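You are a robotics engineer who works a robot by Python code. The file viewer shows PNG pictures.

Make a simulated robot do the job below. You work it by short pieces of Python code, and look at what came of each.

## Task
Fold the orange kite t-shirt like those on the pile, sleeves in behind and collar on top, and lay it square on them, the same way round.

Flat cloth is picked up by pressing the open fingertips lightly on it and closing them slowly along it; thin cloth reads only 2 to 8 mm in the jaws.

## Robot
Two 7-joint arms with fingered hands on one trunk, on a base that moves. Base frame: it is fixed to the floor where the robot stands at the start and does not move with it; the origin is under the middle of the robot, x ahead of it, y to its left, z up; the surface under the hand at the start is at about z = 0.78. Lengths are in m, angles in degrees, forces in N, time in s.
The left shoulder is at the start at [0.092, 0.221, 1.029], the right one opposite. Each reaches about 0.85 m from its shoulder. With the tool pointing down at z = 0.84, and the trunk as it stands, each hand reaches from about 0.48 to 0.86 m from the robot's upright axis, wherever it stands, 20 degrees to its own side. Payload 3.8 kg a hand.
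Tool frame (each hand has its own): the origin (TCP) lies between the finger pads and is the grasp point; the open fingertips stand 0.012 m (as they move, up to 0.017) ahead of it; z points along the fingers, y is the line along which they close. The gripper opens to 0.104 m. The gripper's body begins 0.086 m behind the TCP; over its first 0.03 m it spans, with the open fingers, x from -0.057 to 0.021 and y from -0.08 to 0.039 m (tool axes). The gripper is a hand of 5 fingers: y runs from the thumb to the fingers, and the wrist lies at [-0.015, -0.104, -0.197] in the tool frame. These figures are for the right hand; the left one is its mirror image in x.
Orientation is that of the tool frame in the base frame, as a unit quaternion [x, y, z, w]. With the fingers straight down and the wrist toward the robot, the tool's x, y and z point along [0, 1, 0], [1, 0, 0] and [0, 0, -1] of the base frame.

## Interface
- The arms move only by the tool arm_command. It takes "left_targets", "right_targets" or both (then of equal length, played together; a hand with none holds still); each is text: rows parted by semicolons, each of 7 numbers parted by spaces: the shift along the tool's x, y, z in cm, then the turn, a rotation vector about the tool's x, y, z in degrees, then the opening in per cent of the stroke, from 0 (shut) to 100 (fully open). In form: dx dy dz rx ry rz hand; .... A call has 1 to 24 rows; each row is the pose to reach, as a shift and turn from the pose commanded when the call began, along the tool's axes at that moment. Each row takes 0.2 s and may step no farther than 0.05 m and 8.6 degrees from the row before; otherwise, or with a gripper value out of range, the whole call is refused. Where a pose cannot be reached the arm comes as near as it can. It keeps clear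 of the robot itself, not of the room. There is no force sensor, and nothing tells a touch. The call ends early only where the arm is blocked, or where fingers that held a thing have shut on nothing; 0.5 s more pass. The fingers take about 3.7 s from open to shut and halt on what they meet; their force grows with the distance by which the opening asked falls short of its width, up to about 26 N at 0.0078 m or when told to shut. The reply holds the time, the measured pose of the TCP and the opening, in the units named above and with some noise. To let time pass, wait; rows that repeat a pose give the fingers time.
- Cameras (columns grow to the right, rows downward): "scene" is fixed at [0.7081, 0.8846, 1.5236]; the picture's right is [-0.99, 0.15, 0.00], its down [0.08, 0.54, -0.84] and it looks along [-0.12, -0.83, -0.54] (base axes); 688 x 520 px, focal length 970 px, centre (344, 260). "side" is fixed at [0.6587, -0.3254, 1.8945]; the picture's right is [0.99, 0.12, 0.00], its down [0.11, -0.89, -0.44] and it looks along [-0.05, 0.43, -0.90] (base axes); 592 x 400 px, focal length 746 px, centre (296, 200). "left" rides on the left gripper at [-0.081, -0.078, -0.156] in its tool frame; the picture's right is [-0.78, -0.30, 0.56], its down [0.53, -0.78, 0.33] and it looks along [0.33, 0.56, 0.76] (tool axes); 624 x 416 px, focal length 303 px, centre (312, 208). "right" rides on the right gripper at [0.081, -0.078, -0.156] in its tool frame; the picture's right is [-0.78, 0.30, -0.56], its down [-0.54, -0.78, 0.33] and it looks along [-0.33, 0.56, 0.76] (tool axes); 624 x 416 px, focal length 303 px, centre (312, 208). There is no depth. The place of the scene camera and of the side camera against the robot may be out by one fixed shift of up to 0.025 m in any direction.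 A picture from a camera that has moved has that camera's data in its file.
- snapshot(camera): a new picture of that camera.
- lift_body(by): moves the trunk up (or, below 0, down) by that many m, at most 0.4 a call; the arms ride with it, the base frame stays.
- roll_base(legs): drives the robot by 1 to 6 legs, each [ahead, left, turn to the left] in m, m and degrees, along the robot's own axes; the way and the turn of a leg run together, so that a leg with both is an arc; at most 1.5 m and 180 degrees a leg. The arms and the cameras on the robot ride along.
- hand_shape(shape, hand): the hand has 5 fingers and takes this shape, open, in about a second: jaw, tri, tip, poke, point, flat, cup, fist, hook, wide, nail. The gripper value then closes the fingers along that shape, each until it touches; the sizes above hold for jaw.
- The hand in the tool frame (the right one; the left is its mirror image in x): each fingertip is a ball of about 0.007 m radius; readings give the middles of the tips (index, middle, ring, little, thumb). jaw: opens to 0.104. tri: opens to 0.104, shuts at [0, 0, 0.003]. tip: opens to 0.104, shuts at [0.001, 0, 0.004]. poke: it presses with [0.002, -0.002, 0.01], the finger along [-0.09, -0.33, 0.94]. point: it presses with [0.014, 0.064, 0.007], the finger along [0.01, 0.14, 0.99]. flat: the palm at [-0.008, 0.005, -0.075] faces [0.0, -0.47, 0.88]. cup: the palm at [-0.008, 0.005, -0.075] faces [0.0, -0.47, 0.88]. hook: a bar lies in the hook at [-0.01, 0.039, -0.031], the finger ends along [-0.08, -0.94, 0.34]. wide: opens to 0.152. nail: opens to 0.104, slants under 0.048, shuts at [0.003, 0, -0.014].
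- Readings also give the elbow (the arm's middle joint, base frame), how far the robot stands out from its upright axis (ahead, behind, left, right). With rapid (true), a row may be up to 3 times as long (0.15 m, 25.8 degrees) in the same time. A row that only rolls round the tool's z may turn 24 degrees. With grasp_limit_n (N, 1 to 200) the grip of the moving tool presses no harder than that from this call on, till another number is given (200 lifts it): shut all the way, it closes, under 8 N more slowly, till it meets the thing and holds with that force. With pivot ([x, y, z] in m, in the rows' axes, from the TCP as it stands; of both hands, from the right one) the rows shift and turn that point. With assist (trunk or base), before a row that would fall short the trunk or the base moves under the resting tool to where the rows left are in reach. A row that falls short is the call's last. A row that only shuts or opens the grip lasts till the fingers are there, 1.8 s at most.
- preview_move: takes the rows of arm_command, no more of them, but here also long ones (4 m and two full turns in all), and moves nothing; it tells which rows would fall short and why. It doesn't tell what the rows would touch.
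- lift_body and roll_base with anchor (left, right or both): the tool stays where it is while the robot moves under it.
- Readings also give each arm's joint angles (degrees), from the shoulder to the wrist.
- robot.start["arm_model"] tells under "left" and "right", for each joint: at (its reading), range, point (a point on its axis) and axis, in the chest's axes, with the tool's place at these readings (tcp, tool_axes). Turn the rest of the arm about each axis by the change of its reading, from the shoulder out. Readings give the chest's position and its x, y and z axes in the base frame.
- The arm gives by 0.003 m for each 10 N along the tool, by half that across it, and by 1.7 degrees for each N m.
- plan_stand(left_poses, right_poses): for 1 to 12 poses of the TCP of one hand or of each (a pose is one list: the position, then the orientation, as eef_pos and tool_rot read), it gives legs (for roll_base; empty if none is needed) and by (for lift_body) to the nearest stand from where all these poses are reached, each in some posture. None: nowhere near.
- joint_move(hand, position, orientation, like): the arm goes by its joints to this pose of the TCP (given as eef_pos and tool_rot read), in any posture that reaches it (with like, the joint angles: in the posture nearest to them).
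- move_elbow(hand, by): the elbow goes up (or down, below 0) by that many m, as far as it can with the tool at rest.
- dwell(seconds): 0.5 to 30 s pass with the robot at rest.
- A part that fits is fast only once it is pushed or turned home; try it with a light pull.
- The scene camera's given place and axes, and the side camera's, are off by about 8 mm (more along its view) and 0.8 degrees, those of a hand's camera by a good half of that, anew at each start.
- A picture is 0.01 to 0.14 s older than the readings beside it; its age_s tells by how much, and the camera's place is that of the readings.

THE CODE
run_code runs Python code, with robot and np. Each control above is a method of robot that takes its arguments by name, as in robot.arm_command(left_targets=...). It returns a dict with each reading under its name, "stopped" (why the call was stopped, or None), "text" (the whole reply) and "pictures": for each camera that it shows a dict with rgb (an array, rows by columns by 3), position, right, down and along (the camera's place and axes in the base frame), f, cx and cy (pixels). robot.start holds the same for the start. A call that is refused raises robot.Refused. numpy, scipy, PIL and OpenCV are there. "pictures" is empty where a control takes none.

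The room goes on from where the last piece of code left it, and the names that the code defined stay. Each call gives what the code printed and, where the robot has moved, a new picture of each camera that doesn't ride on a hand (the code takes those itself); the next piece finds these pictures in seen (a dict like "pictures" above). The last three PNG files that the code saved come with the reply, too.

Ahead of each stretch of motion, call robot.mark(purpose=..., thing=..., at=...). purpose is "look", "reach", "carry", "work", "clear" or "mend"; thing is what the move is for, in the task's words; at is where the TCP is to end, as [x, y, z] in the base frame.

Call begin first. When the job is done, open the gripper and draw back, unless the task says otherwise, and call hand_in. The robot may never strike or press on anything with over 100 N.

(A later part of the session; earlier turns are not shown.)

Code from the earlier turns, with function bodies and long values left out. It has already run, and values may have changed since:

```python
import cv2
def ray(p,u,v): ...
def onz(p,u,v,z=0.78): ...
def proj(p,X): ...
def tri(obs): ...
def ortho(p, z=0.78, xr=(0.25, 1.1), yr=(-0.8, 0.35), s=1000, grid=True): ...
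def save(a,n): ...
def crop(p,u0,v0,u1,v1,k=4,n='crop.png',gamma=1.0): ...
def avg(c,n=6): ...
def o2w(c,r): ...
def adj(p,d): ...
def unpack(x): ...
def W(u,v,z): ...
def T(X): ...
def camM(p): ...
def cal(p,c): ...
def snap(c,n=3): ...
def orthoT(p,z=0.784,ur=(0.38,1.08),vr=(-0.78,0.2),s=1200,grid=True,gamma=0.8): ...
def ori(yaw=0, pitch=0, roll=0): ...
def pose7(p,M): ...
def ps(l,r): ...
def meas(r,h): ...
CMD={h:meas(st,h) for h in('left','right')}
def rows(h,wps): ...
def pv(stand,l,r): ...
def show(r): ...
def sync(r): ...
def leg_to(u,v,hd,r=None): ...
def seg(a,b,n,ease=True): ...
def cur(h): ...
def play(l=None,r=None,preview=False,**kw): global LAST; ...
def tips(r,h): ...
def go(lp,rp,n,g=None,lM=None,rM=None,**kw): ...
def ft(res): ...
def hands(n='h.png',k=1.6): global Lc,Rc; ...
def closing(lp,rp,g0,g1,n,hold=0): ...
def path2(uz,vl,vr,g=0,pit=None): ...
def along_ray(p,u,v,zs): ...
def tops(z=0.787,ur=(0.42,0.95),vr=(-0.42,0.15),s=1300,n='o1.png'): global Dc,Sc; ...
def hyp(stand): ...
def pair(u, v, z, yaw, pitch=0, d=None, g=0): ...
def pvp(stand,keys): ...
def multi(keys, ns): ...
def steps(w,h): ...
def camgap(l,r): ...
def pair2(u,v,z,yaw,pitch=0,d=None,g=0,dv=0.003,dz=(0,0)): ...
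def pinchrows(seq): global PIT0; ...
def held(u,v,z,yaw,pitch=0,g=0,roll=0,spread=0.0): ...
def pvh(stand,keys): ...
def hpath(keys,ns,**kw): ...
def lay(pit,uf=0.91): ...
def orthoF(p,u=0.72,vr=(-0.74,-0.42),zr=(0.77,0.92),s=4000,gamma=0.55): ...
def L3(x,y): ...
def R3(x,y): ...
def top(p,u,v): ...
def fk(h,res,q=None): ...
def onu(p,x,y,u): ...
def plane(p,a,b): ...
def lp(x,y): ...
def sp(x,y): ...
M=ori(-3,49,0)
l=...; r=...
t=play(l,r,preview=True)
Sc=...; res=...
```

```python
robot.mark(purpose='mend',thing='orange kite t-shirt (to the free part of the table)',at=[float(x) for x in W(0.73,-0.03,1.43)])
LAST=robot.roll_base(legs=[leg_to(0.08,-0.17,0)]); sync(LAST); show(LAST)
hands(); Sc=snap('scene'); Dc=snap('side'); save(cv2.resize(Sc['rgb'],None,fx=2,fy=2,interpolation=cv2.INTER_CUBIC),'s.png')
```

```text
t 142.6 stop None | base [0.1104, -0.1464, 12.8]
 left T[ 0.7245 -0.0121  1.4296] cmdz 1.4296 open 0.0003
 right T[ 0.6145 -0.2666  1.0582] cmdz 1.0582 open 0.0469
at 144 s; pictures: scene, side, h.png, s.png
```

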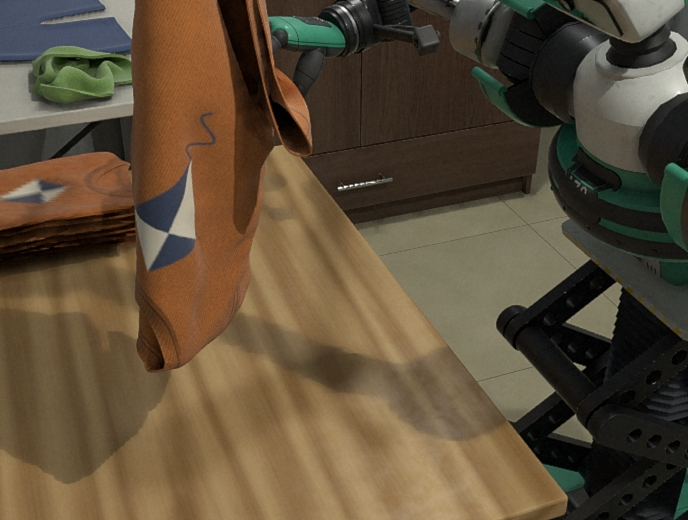

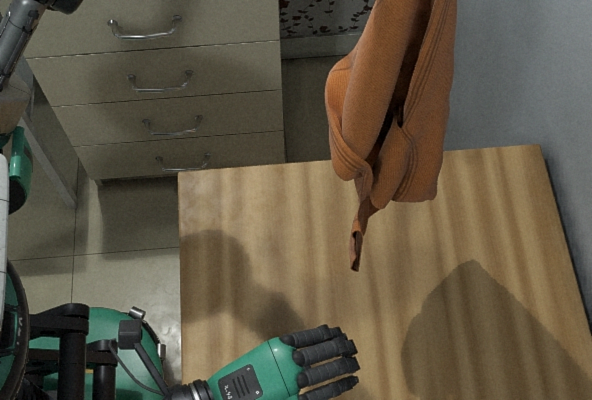

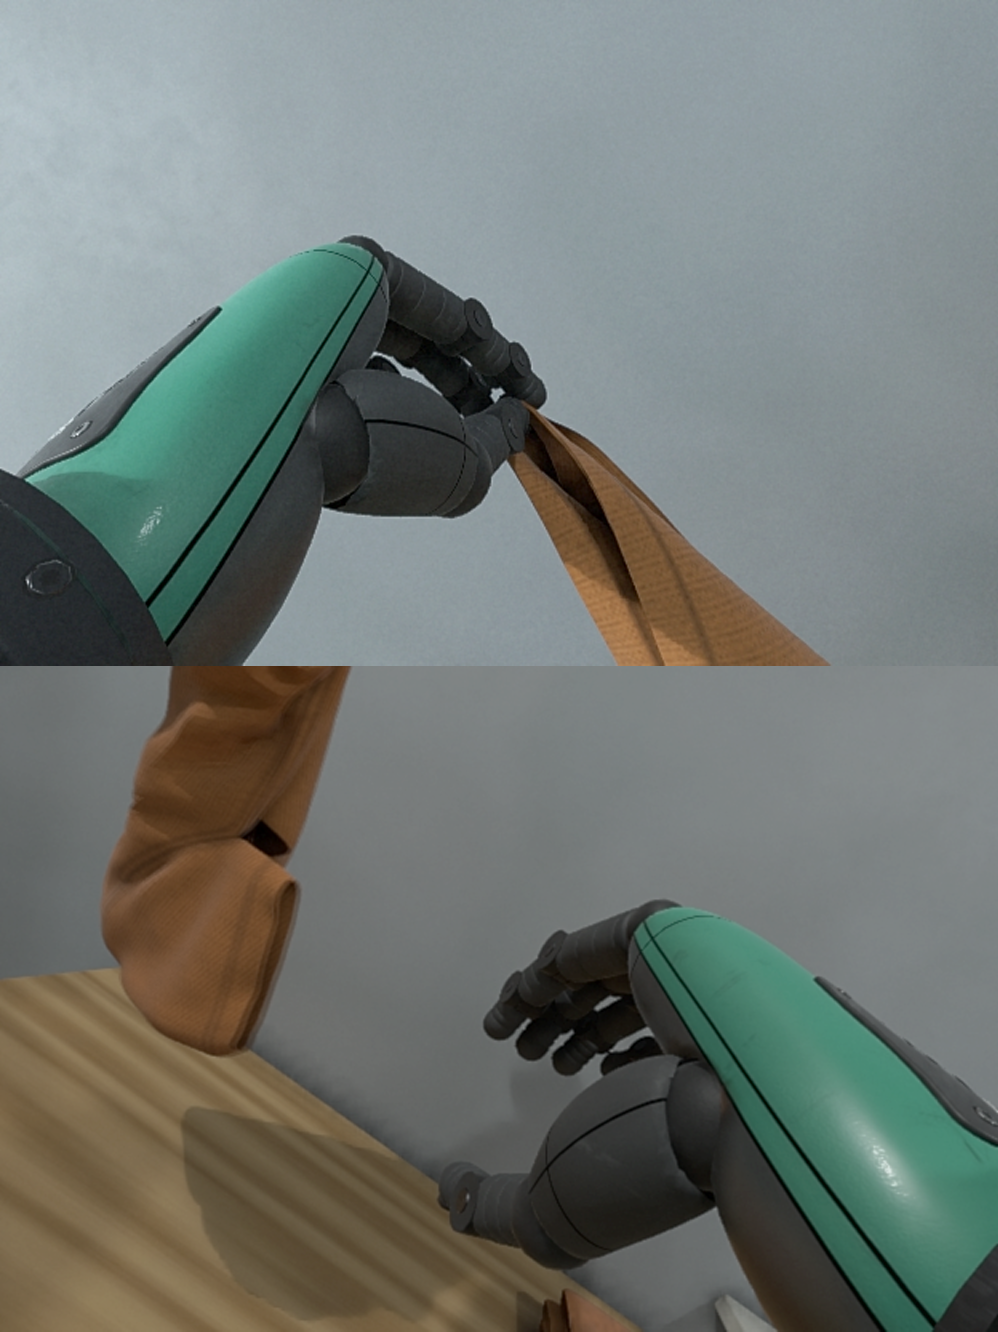

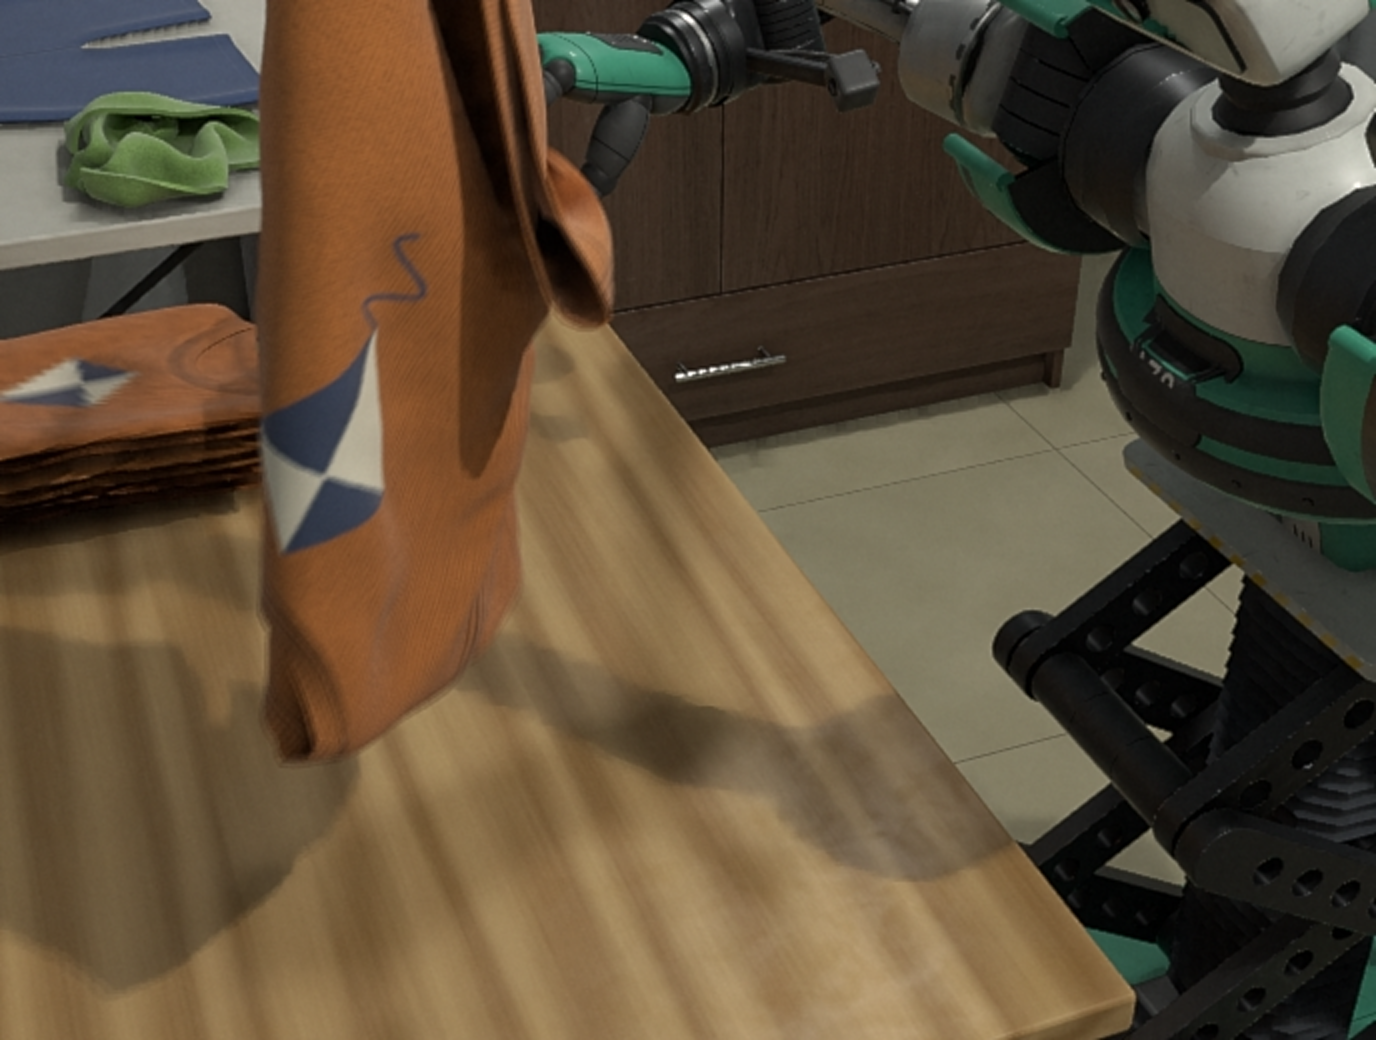

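```python
import time
time.sleep(2.0)
Sc=snap('scene',1); Dc=snap('side',1); Rc=snap('right',1)
crop(Sc,200,0,340,190,6,'s.png',0.6); crop(Dc,310,0,470,280,4,'c2.png',0.6); crop(Rc,30,0,250,260,4,'cr.png',0.6)
```

```text
at 147 s; pictures: s.png, c2.png, cr.png
```

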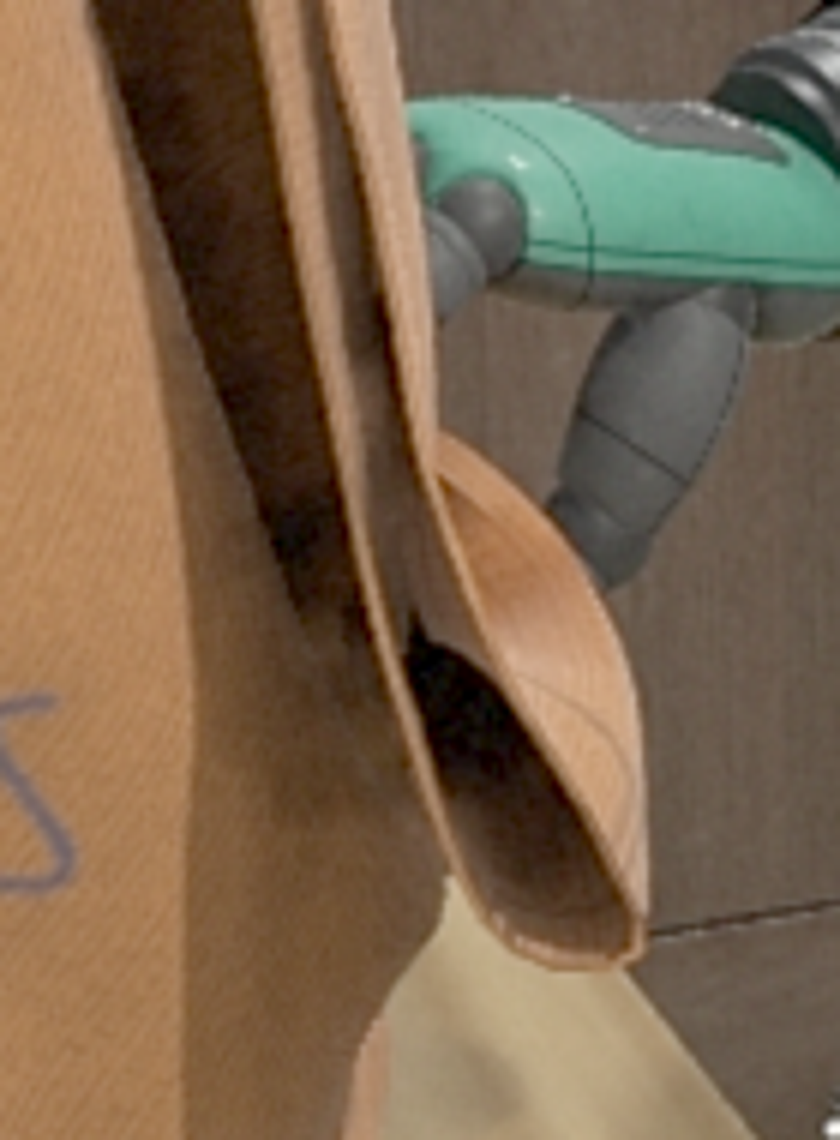

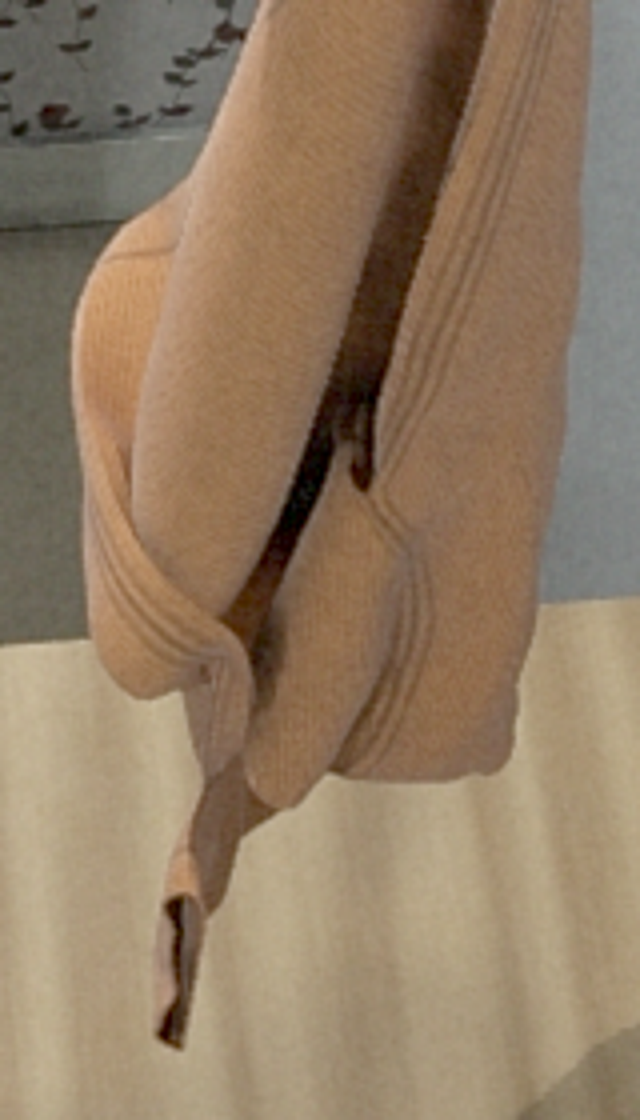

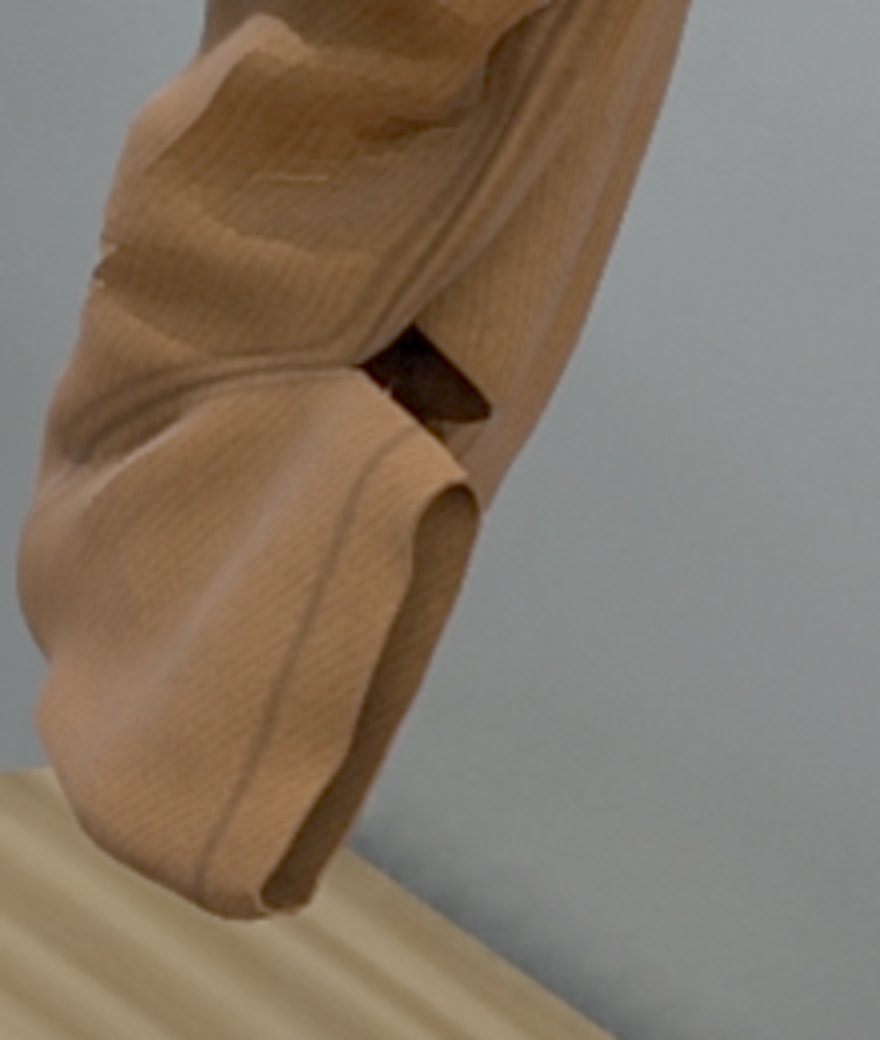

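```python
Sc=snap('scene',2); Dc=snap('side',2)
P0=CMD['left'][0]
im=cv2.resize((255*(Dc['rgb'][0:200,310:470]/255.)**0.6).astype(np.uint8),None,fx=6,fy=6,interpolation=cv2.INTER_CUBIC)
pts={'a':(305.5,157),'b':(294,160),'c':(273.5,72),'d':(302,100),'e':(267,60)}
cols=[(255,0,0),(0,255,0),(0,0,255),(255,255,0),(0,255,255)]
for (n,px),col in zip(pts.items(),cols):
    dd=ray(Sc,*px)
    for t_ in np.arange(0.7,0.96,0.02):
        X=Sc['position']+t_*dd; q=(proj(Dc,X)-[310,0]+.5)*6
        cv2.circle(im,(int(q[0]),int(q[1])),3,col,-1)
        if n=='a': print(round(t_,2),np.round(T(X),3),np.round(q),round(np.linalg.norm(X-P0),3)); cv2.putText(im,'%.2f'%t_,(int(q[0])-50,int(q[1])),0,0.5,col,1)
save(im,'c2.png'); crop(Sc,200,0,340,190,6,'s.png',0.6)
```

```text
0.7 [0.678 0.107 1.187] [235. 108.] 0.274
0.72 [0.672 0.09  1.178] [213. 207.] 0.277
0.74 [0.666 0.073 1.169] [191. 306.] 0.28
0.76 [0.66  0.056 1.16 ] [169. 405.] 0.285
0.78 [0.654 0.039 1.151] [147. 505.] 0.292
0.8 [0.648 0.022 1.142] [125. 604.] 0.299
0.82 [0.643 0.005 1.133] [102. 703.] 0.308
0.84 [ 0.637 -0.011  1.124] [ 80. 802.] 0.318
0.86 [ 0.631 -0.028  1.115] [ 58. 900.] 0.328
0.88 [ 0.625 -0.045  1.107] [ 36. 999.] 0.34
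0.9 [ 0.619 -0.062  1.098] [  14. 1098.] 0.352
0.92 [ 0.613 -0.079  1.089] [  -8. 1196.] 0.365
0.94 [ 0.608 -0.096  1.08 ] [ -30. 1295.] 0.378
at 148 s; pictures: c2.png, s.png
```

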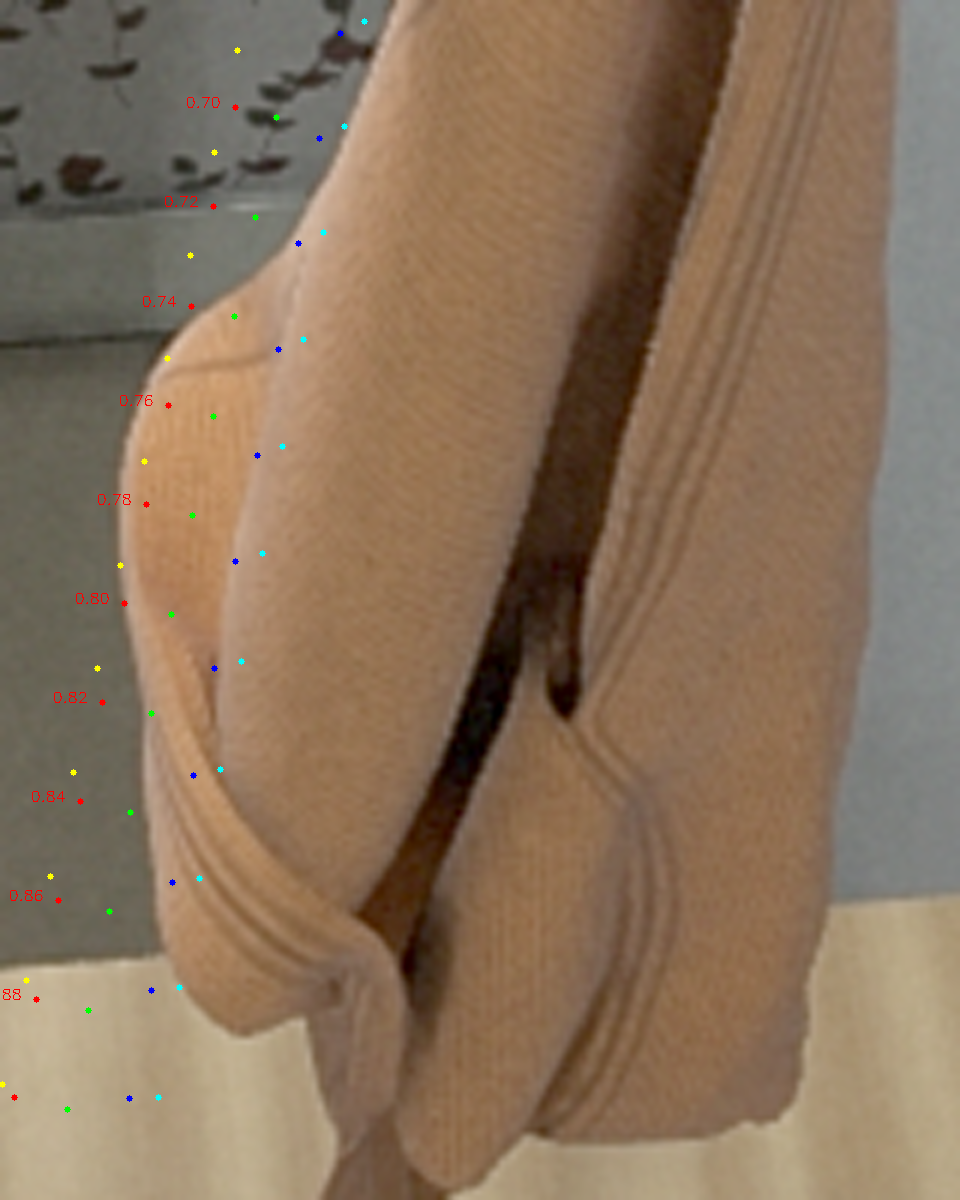

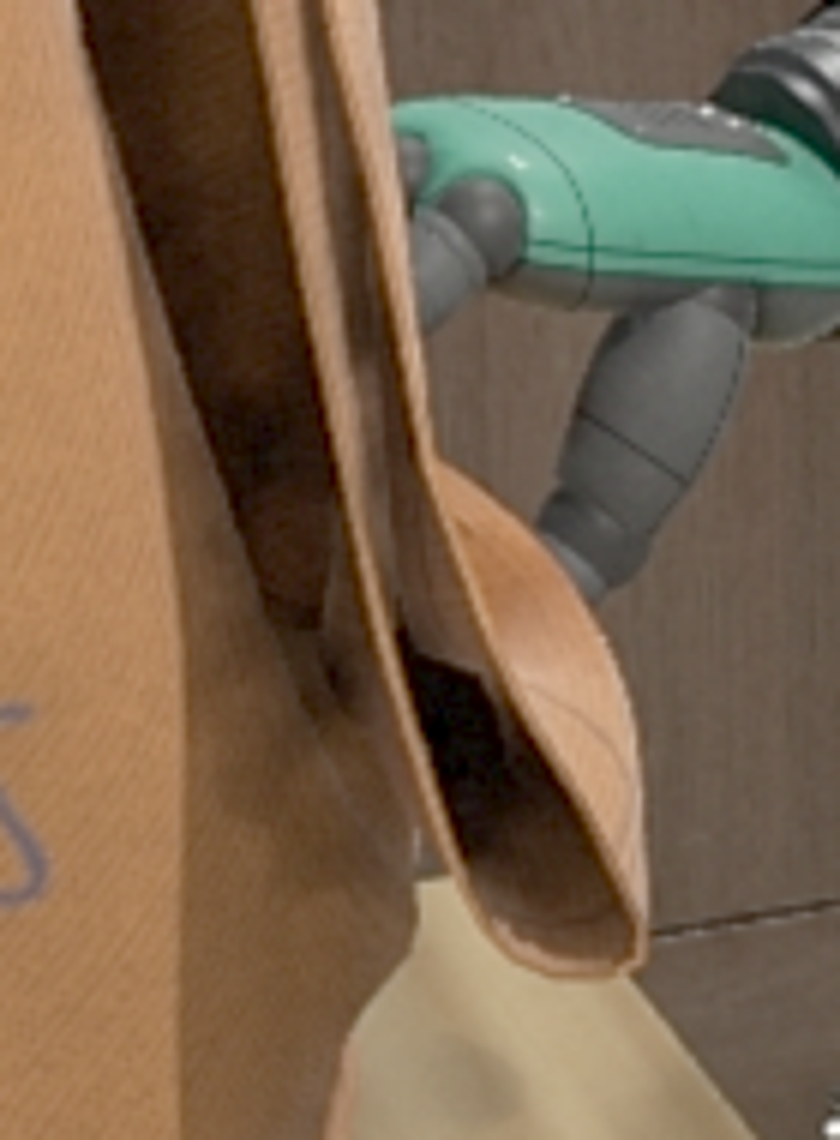

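```python
def short(t): 
    return ' | '.join(x[:170] for x in t.split('\n') if 'fingertips' not in x)
def pv1(hh,wps):
    return short(robot.preview_move(**{hh+'_targets':rows(hh,wps)})['text'])
for pos in [(0.72,0.05,1.30),(0.74,-0.1,1.30),(0.72,0.12,1.32)]:
  for yaw,pit in [(45,45),(65,40),(85,30),(85,10)]:
    print(pos,yaw,pit,pv1('left',seg(cur('left'),(W(*pos),ori(yaw,pit,0),0),6,False)))
```

```text
(0.72, 0.05, 1.3) 45 45 every row is in reach
(0.72, 0.05, 1.3) 65 40 every row is in reach
(0.72, 0.05, 1.3) 85 30 left hand would fall short: row 5, 6 (row 5: the arm is stretched; short by 0.012 m and 9.0 degrees; no clear posture reaches the last pose from here; it does with the ba
(0.72, 0.05, 1.3) 85 10 left hand would fall short: row 4, 5, 6 (row 4: the arm is stretched; short by 0.007 m and 6.0 degrees; no clear posture reaches the last pose from here; it does with the
(0.74, -0.1, 1.3) 45 45 every row is in reach
(0.74, -0.1, 1.3) 65 40 left hand would fall short: row 5, 6 (row 5: the arm is stretched; short by 0.016 m and 8.0 degrees; no clear posture reaches the last pose from here; it does with the ba
(0.74, -0.1, 1.3) 85 30 left hand would fall short: row 4, 5, 6 (row 4: the arm would meet the robot's body; short by 0.019 m and 11.0 degrees; no clear posture reaches the last pose from here; 
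(0.74, -0.1, 1.3) 85 10 left hand would fall short: row 3, 4, 5, 6 (row 3: the arm is stretched; short by 0.004 m and 3.0 degrees; no clear posture reaches the last pose from here; it does with 
(0.72, 0.12, 1.32) 45 45 every row is in reach
(0.72, 0.12, 1.32) 65 40 every row is in reach
(0.72, 0.12, 1.32) 85 30 left hand would fall short: row 5, 6 (row 5: the arm is stretched; short by 0.013 m and 8.0 degrees; the last pose is in reach with the trunk moved by 0.3 m; with assist 
(0.72, 0.12, 1.32) 85 10 left hand would fall short: row 4, 5, 6 (row 4: the arm is stretched; short by 0.01 m and 7.0 degrees; no clear posture reaches the last pose from here; it does with the
at 148 s; pictures: scene, side
```

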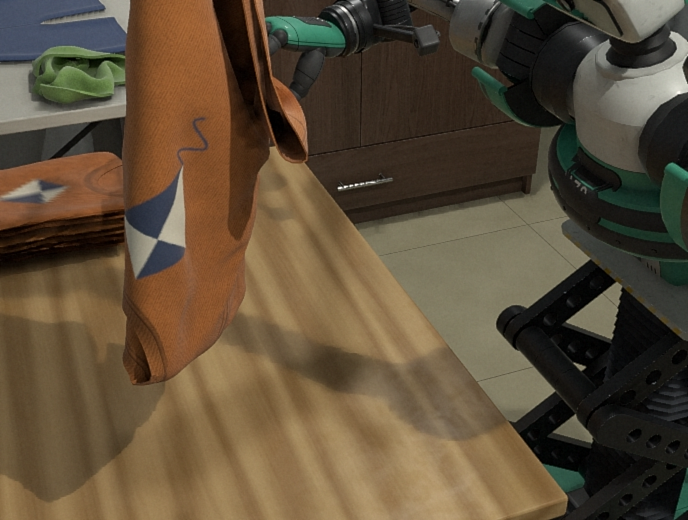

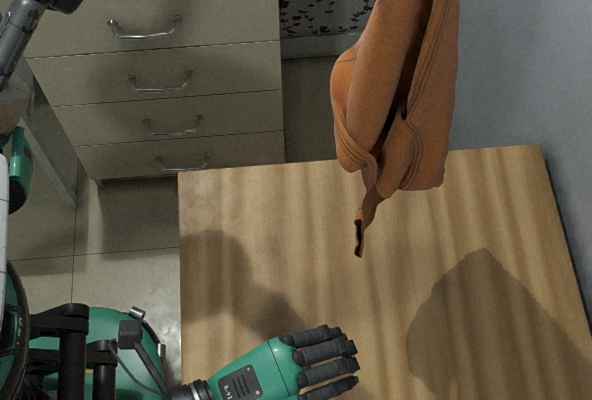

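```python
RS=(W(0.60,-0.56,1.02),ori(15,35,0),46)
keysA=[((W(0.71,-0.12,1.41),ori(-2,48,0),0),(W(0.60,-0.47,1.04),ori(15,38,0),46)),
       ((W(0.69,-0.31,1.365),ori(15,45,0),0),RS),
       ((W(0.68,-0.35,1.325),ori(22,45,0),0),RS)]
l,r=multi(keysA,[6,8,4]); print(camgap(l,r)); t=play(l,r,preview=True)
keysB=[(W(0.70,-0.25,1.21),ori(35,42,0),0),(W(0.725,-0.10,1.06),ori(50,40,0),0),(W(0.745,0.0,0.96),ori(30,40,0),0),(W(0.76,0.07,0.89),ori(-10,40,0),0)]
print(pv1('left',[k_[0] for k_ in keysA]+keysB))
```

```text
0.3063568849493278
left hand would fall short: row 11, 12, 13, 14, 15, 16, 17, 18 (row 11: the arm would meet the robot's body; short by 0.008 m and 1.0 degrees; no clear posture reaches the last pose from here; it does with the base 0.0 m ahead and -0.1 to the left and the trunk moved by 0.3; it does with the tool turned by [0.0, -26.0, -15.0] degrees about the base axes; with assist the robot looks for a place from which the rows are in reach)
left hand would fall short: row 2, 3, 4, 5, 6, 7 (row 2: the arm would meet the robot's body; short by 0.069 m and 6.0 degrees; another posture of the arm reaches the las
at 148 s; pictures: scene, side
```

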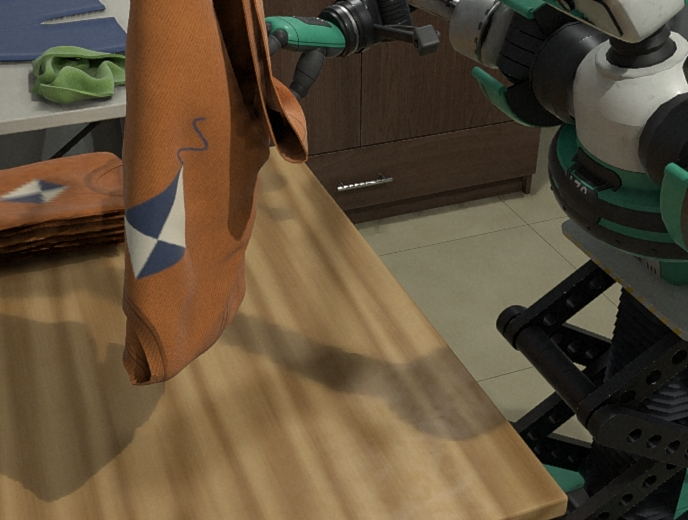

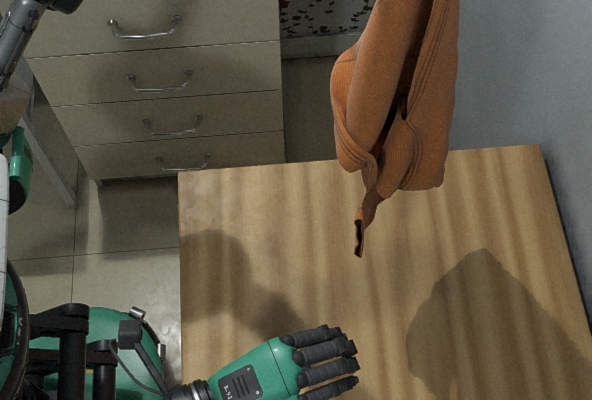

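```python
for u0,v0,y0,p0 in [(0.72,-0.24,10,45),(0.75,-0.24,15,50),(0.72,-0.2,25,50),(0.75,-0.2,25,55),(0.75,-0.28,5,55)]:
    ks=[(W((0.7245+u0)/2,v0/2,1.39),ori(y0/2-7,(50+p0)/2,0),0),(W(u0,v0,1.325),ori(y0,p0,0),0),(W(u0+0.01,v0+0.09,1.2),ori(y0+20,p0-3,0),0),(W(u0+0.02,v0+0.2,1.06),ori(55,45,0),0),(W(u0+0.03,v0+0.29,0.97),ori(30,40,0),0),(W(u0+0.03,v0+0.35,0.91),ori(-10,40,0),0)]
    print(u0,v0,y0,p0,pv1('left',ks))
```

```text
0.72 -0.24 10 45 every row is in reach
0.75 -0.24 15 50 every row is in reach
0.72 -0.2 25 50 every row is in reach
0.75 -0.2 25 55 every row is in reach
0.75 -0.28 5 55 left hand would fall short: row 4, 5, 6 (row 4: the arm would meet the other arm; short by 0.089 m and 16.0 degrees; another posture of the arm reaches the last pose; wit
at 148 s; pictures: scene, side
```

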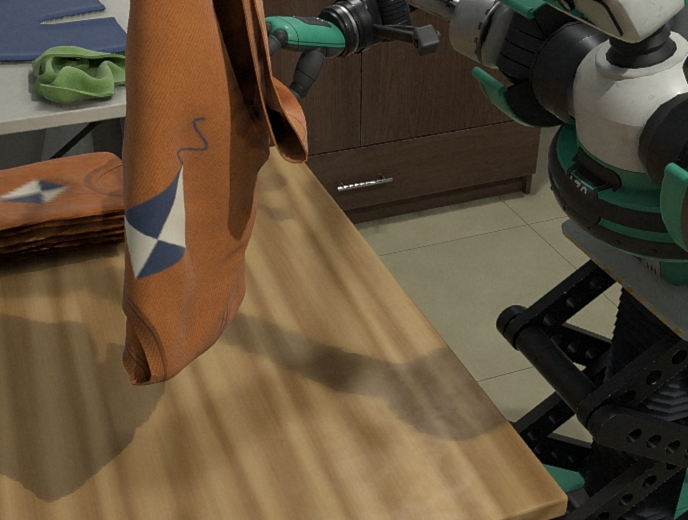

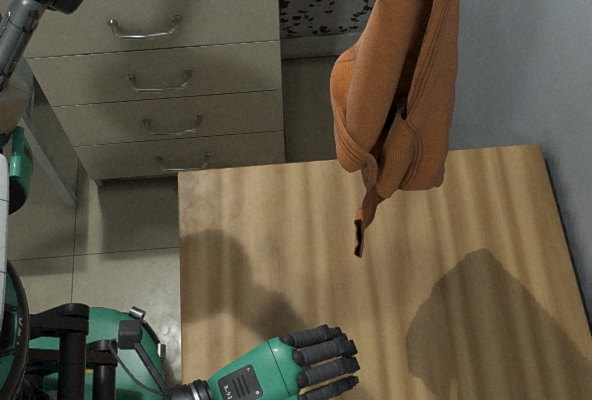

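```python
RS=(W(0.60,-0.46,1.0),ori(15,25,0),46)
ks=[((W(0.73,-0.11,1.40),ori(3,50,0),0),(W(0.60,-0.42,1.03),ori(15,35,0),46)),
    ((W(0.735,-0.215,1.325),ori(22,50,0),0),RS),
    ((W(0.745,-0.14,1.21),ori(42,47,0),0),RS),
    ((W(0.75,-0.06,1.11),ori(55,45,0),0),RS)]
l,r=multi(ks,[5,7,6,5]); print(camgap(l,r)); t=play(l,r,preview=True)
if 'every row' in t:
    robot.mark(purpose='mend',thing='orange kite t-shirt (let it down to take the second hem corner)',at=[float(x) for x in W(0.77,0.12,0.91)])
    res=play(l,r); hands()
```

```text
0.28978966539211043
every row is in reach
t 153.9 stop None | base [0.1104, -0.1464, 12.8]
 left T[ 0.7508 -0.0592  1.1103] cmdz 1.1100 open 0.0003
 right T[ 0.6    -0.4601  0.9996] cmdz 1.0000 open 0.0473
at 154 s; pictures: scene, side, h.png
```

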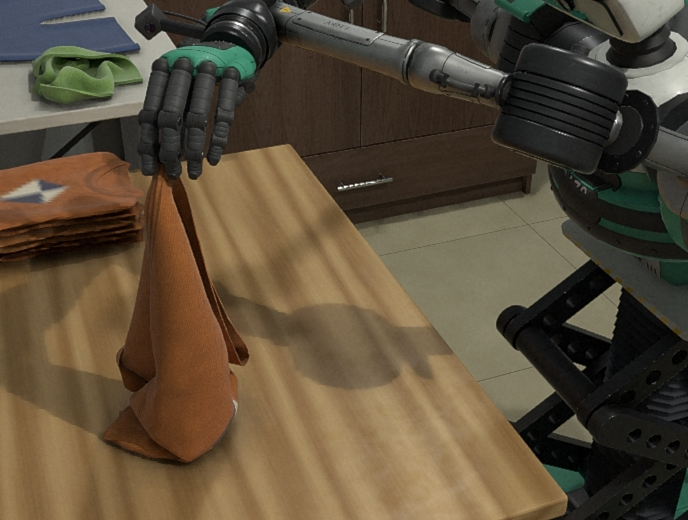

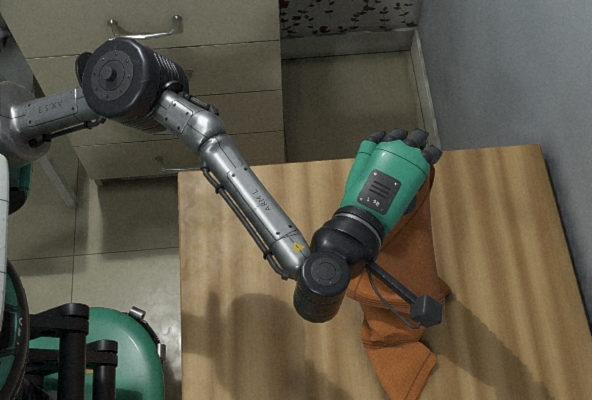

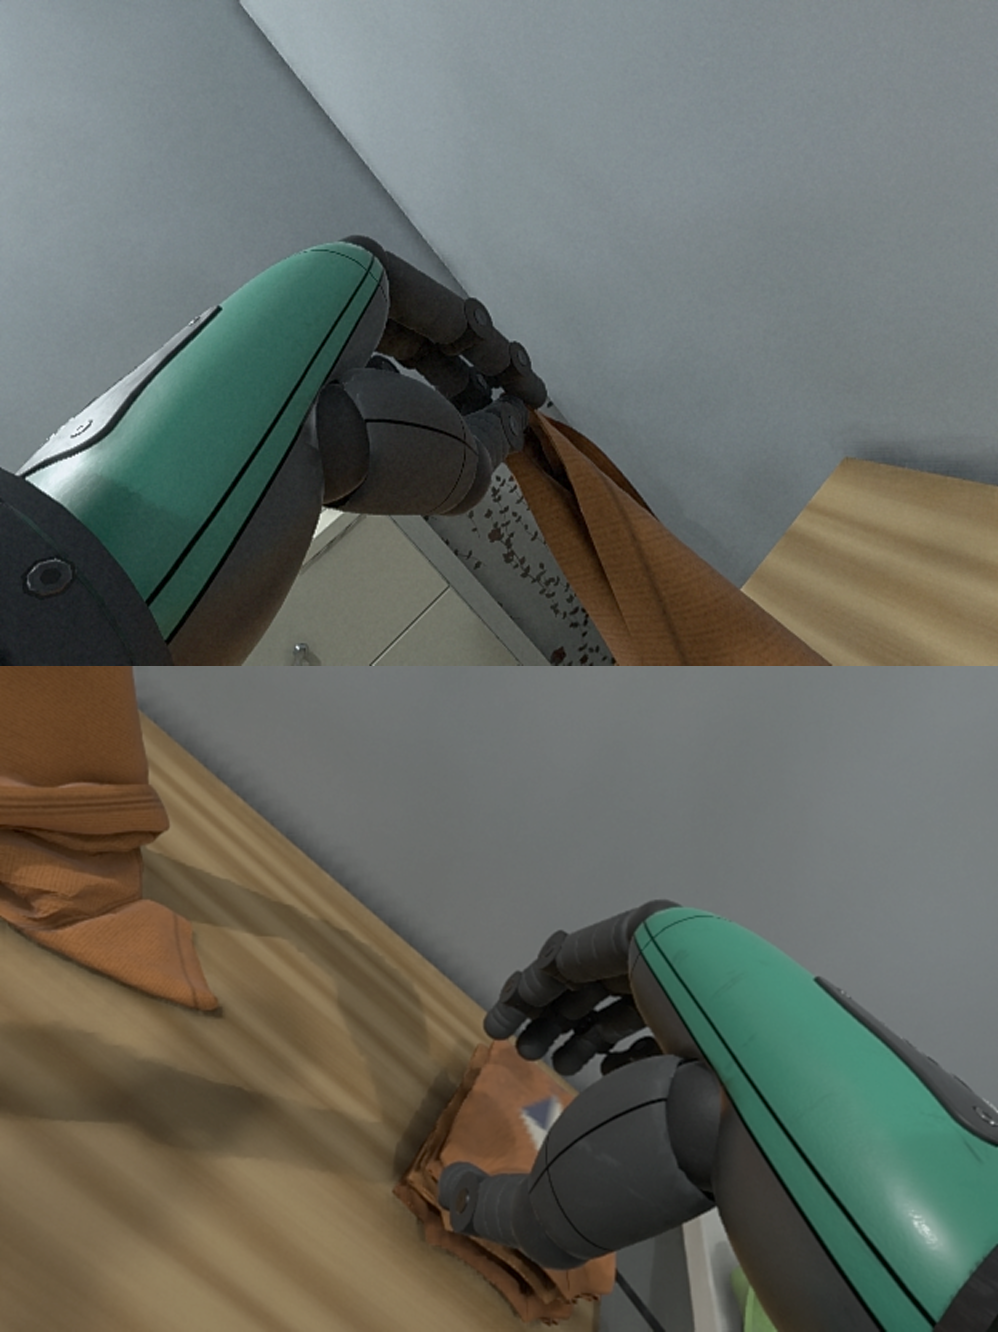

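```python
tops(0.79,(0.5,0.95),(-0.35,0.15),1300)
crop(Sc,90,280,270,480,5,'s.png',0.7); crop(Dc,310,220,470,400,6,'c2.png',0.7)
dd=ray(Sc,246,364)
for t_ in np.arange(0.95,1.2,0.02):
    X=Sc['position']+t_*dd; print(round(t_,2),np.round(T(X),3),np.round((proj(Dc,X)-[310,220])*6),round(np.linalg.norm(X-CMD['left'][0]),3))
```

```text
0.95 [ 0.698 -0.021  0.908] [307. -38.] 0.212
0.97 [ 0.694 -0.036  0.895] [295.  41.] 0.223
0.99 [ 0.69  -0.051  0.883] [283. 121.] 0.235
1.01 [ 0.687 -0.066  0.871] [271. 199.] 0.248
1.03 [ 0.683 -0.082  0.858] [259. 277.] 0.262
1.05 [ 0.679 -0.097  0.846] [248. 354.] 0.276
1.07 [ 0.675 -0.112  0.833] [236. 430.] 0.292
1.09 [ 0.671 -0.127  0.821] [225. 506.] 0.307
1.11 [ 0.667 -0.142  0.808] [213. 582.] 0.324
1.13 [ 0.663 -0.157  0.796] [202. 656.] 0.34
1.15 [ 0.66  -0.172  0.783] [191. 730.] 0.357
1.17 [ 0.656 -0.188  0.771] [179. 804.] 0.375
1.19 [ 0.652 -0.203  0.758] [168. 877.] 0.392
at 154 s; pictures: o1.png, s.png, c2.png
```

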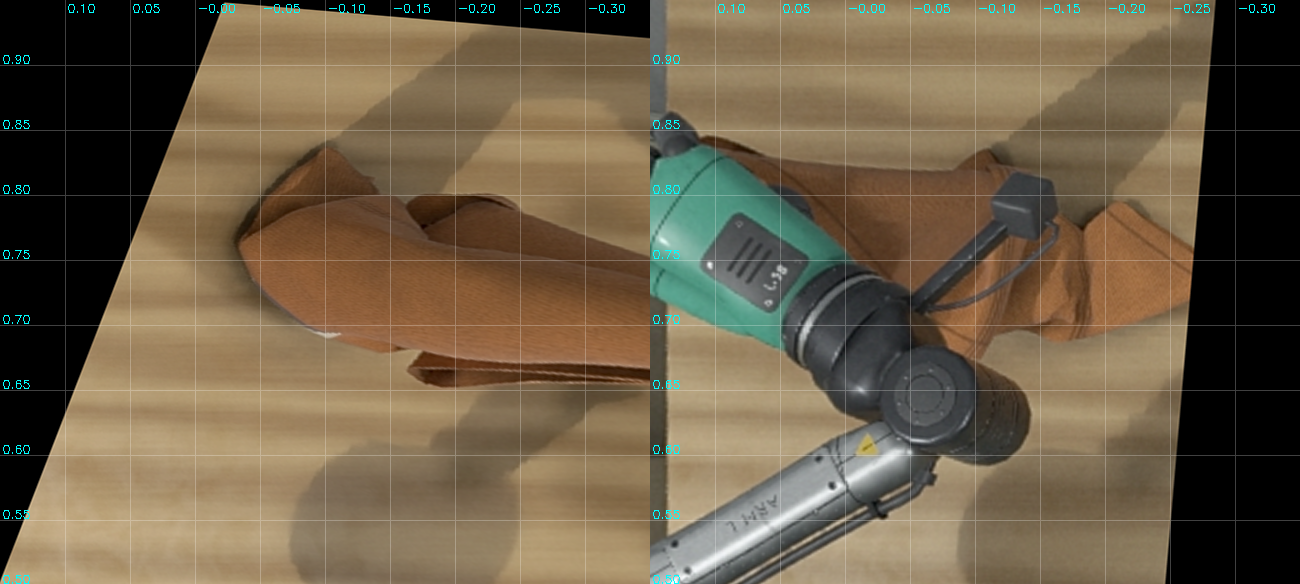

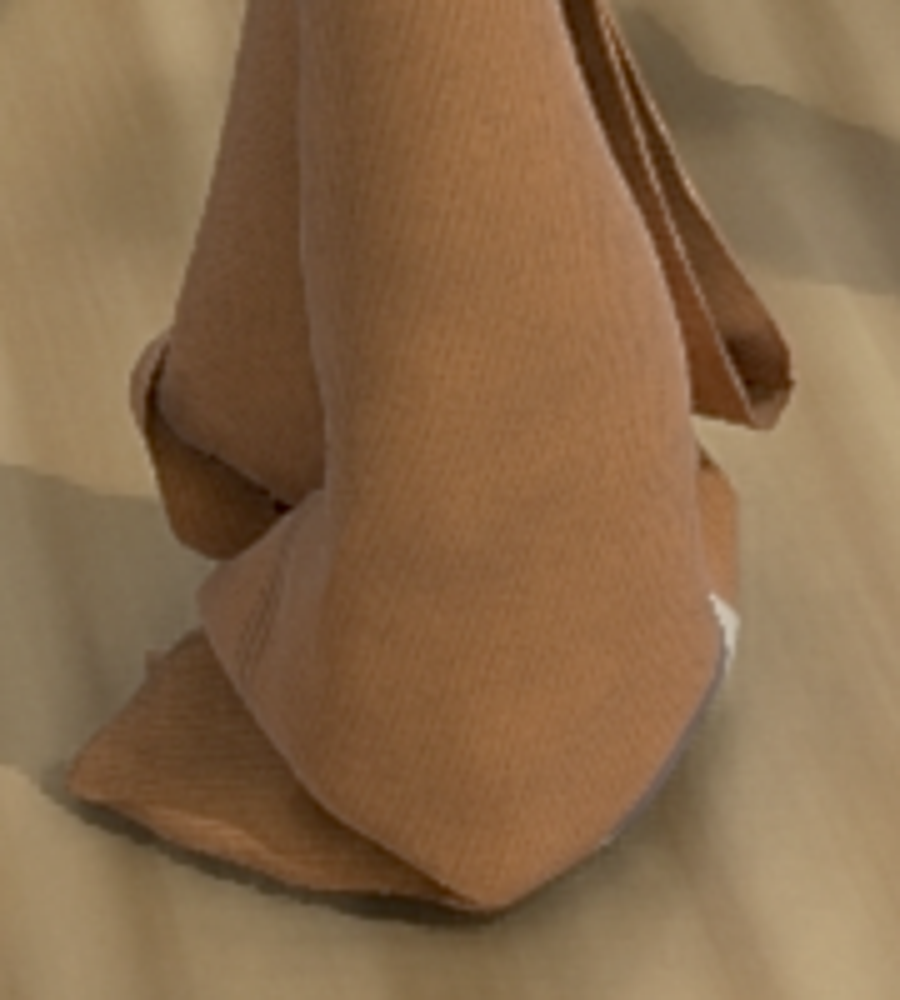

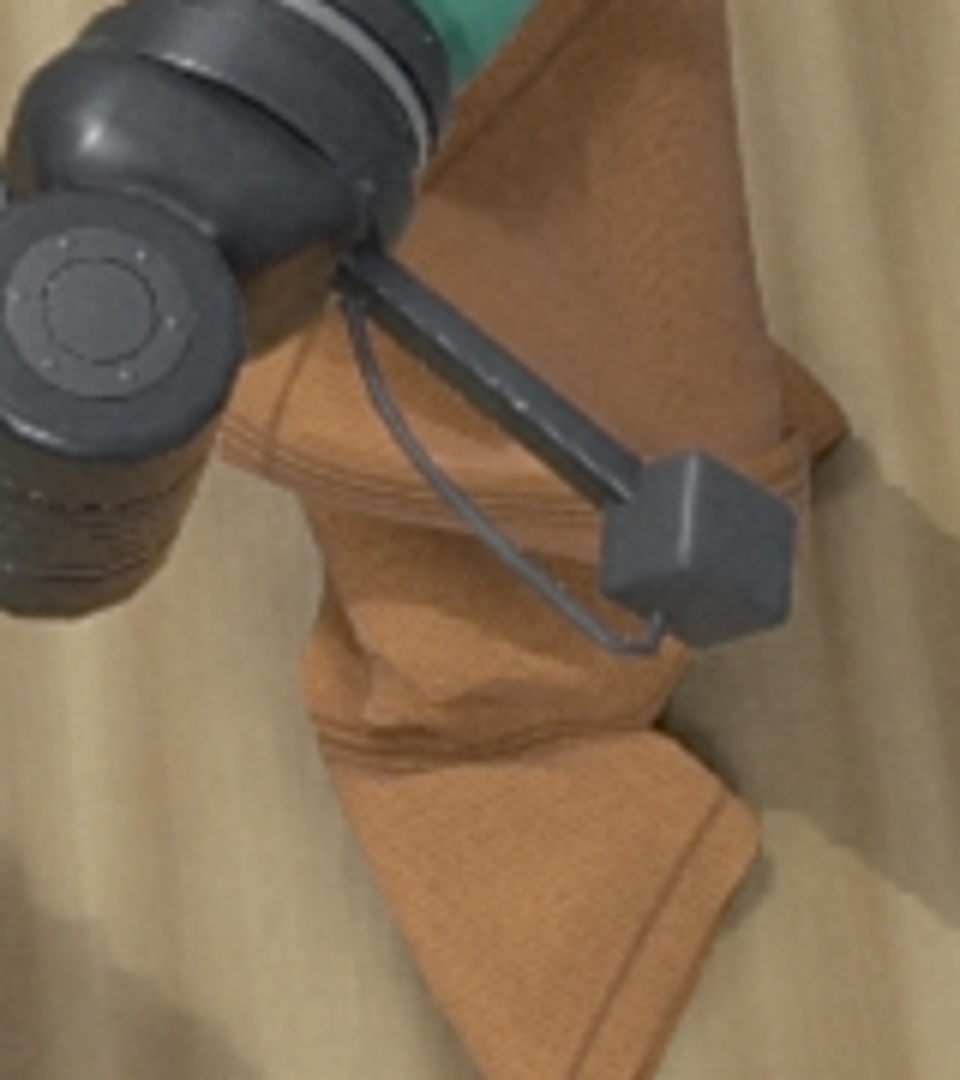

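```python
ks=[((W(0.715,0.0,1.035),ori(50,42,0),0),(W(0.595,-0.44,0.98),ori(12,18,0),46)),
    ((W(0.69,0.075,0.95),ori(22,38,0),0),(W(0.59,-0.37,0.94),ori(8,10,0),46)),
    ((W(0.685,0.125,0.87),ori(-15,35,0),0),(W(0.59,-0.28,0.90),ori(5,5,0),46))]
l,r=multi(ks,[5,5,6]); print(camgap(l,r)); t=play(l,r,preview=True)
if 'every row' in t:
    res=play(l,r); hands(); tops(0.79,(0.5,0.95),(-0.35,0.15),1300)
```

```text
0.269881934521746
every row is in reach
t 158.2 stop None | base [0.1104, -0.1464, 12.8]
 left T[0.6859 0.1254 0.8709] cmdz 0.8700 open 0.0000
 right T[ 0.5904 -0.2805  0.8994] cmdz 0.9000 open 0.0473
at 159 s; pictures: scene, side, h.png, o1.png
```

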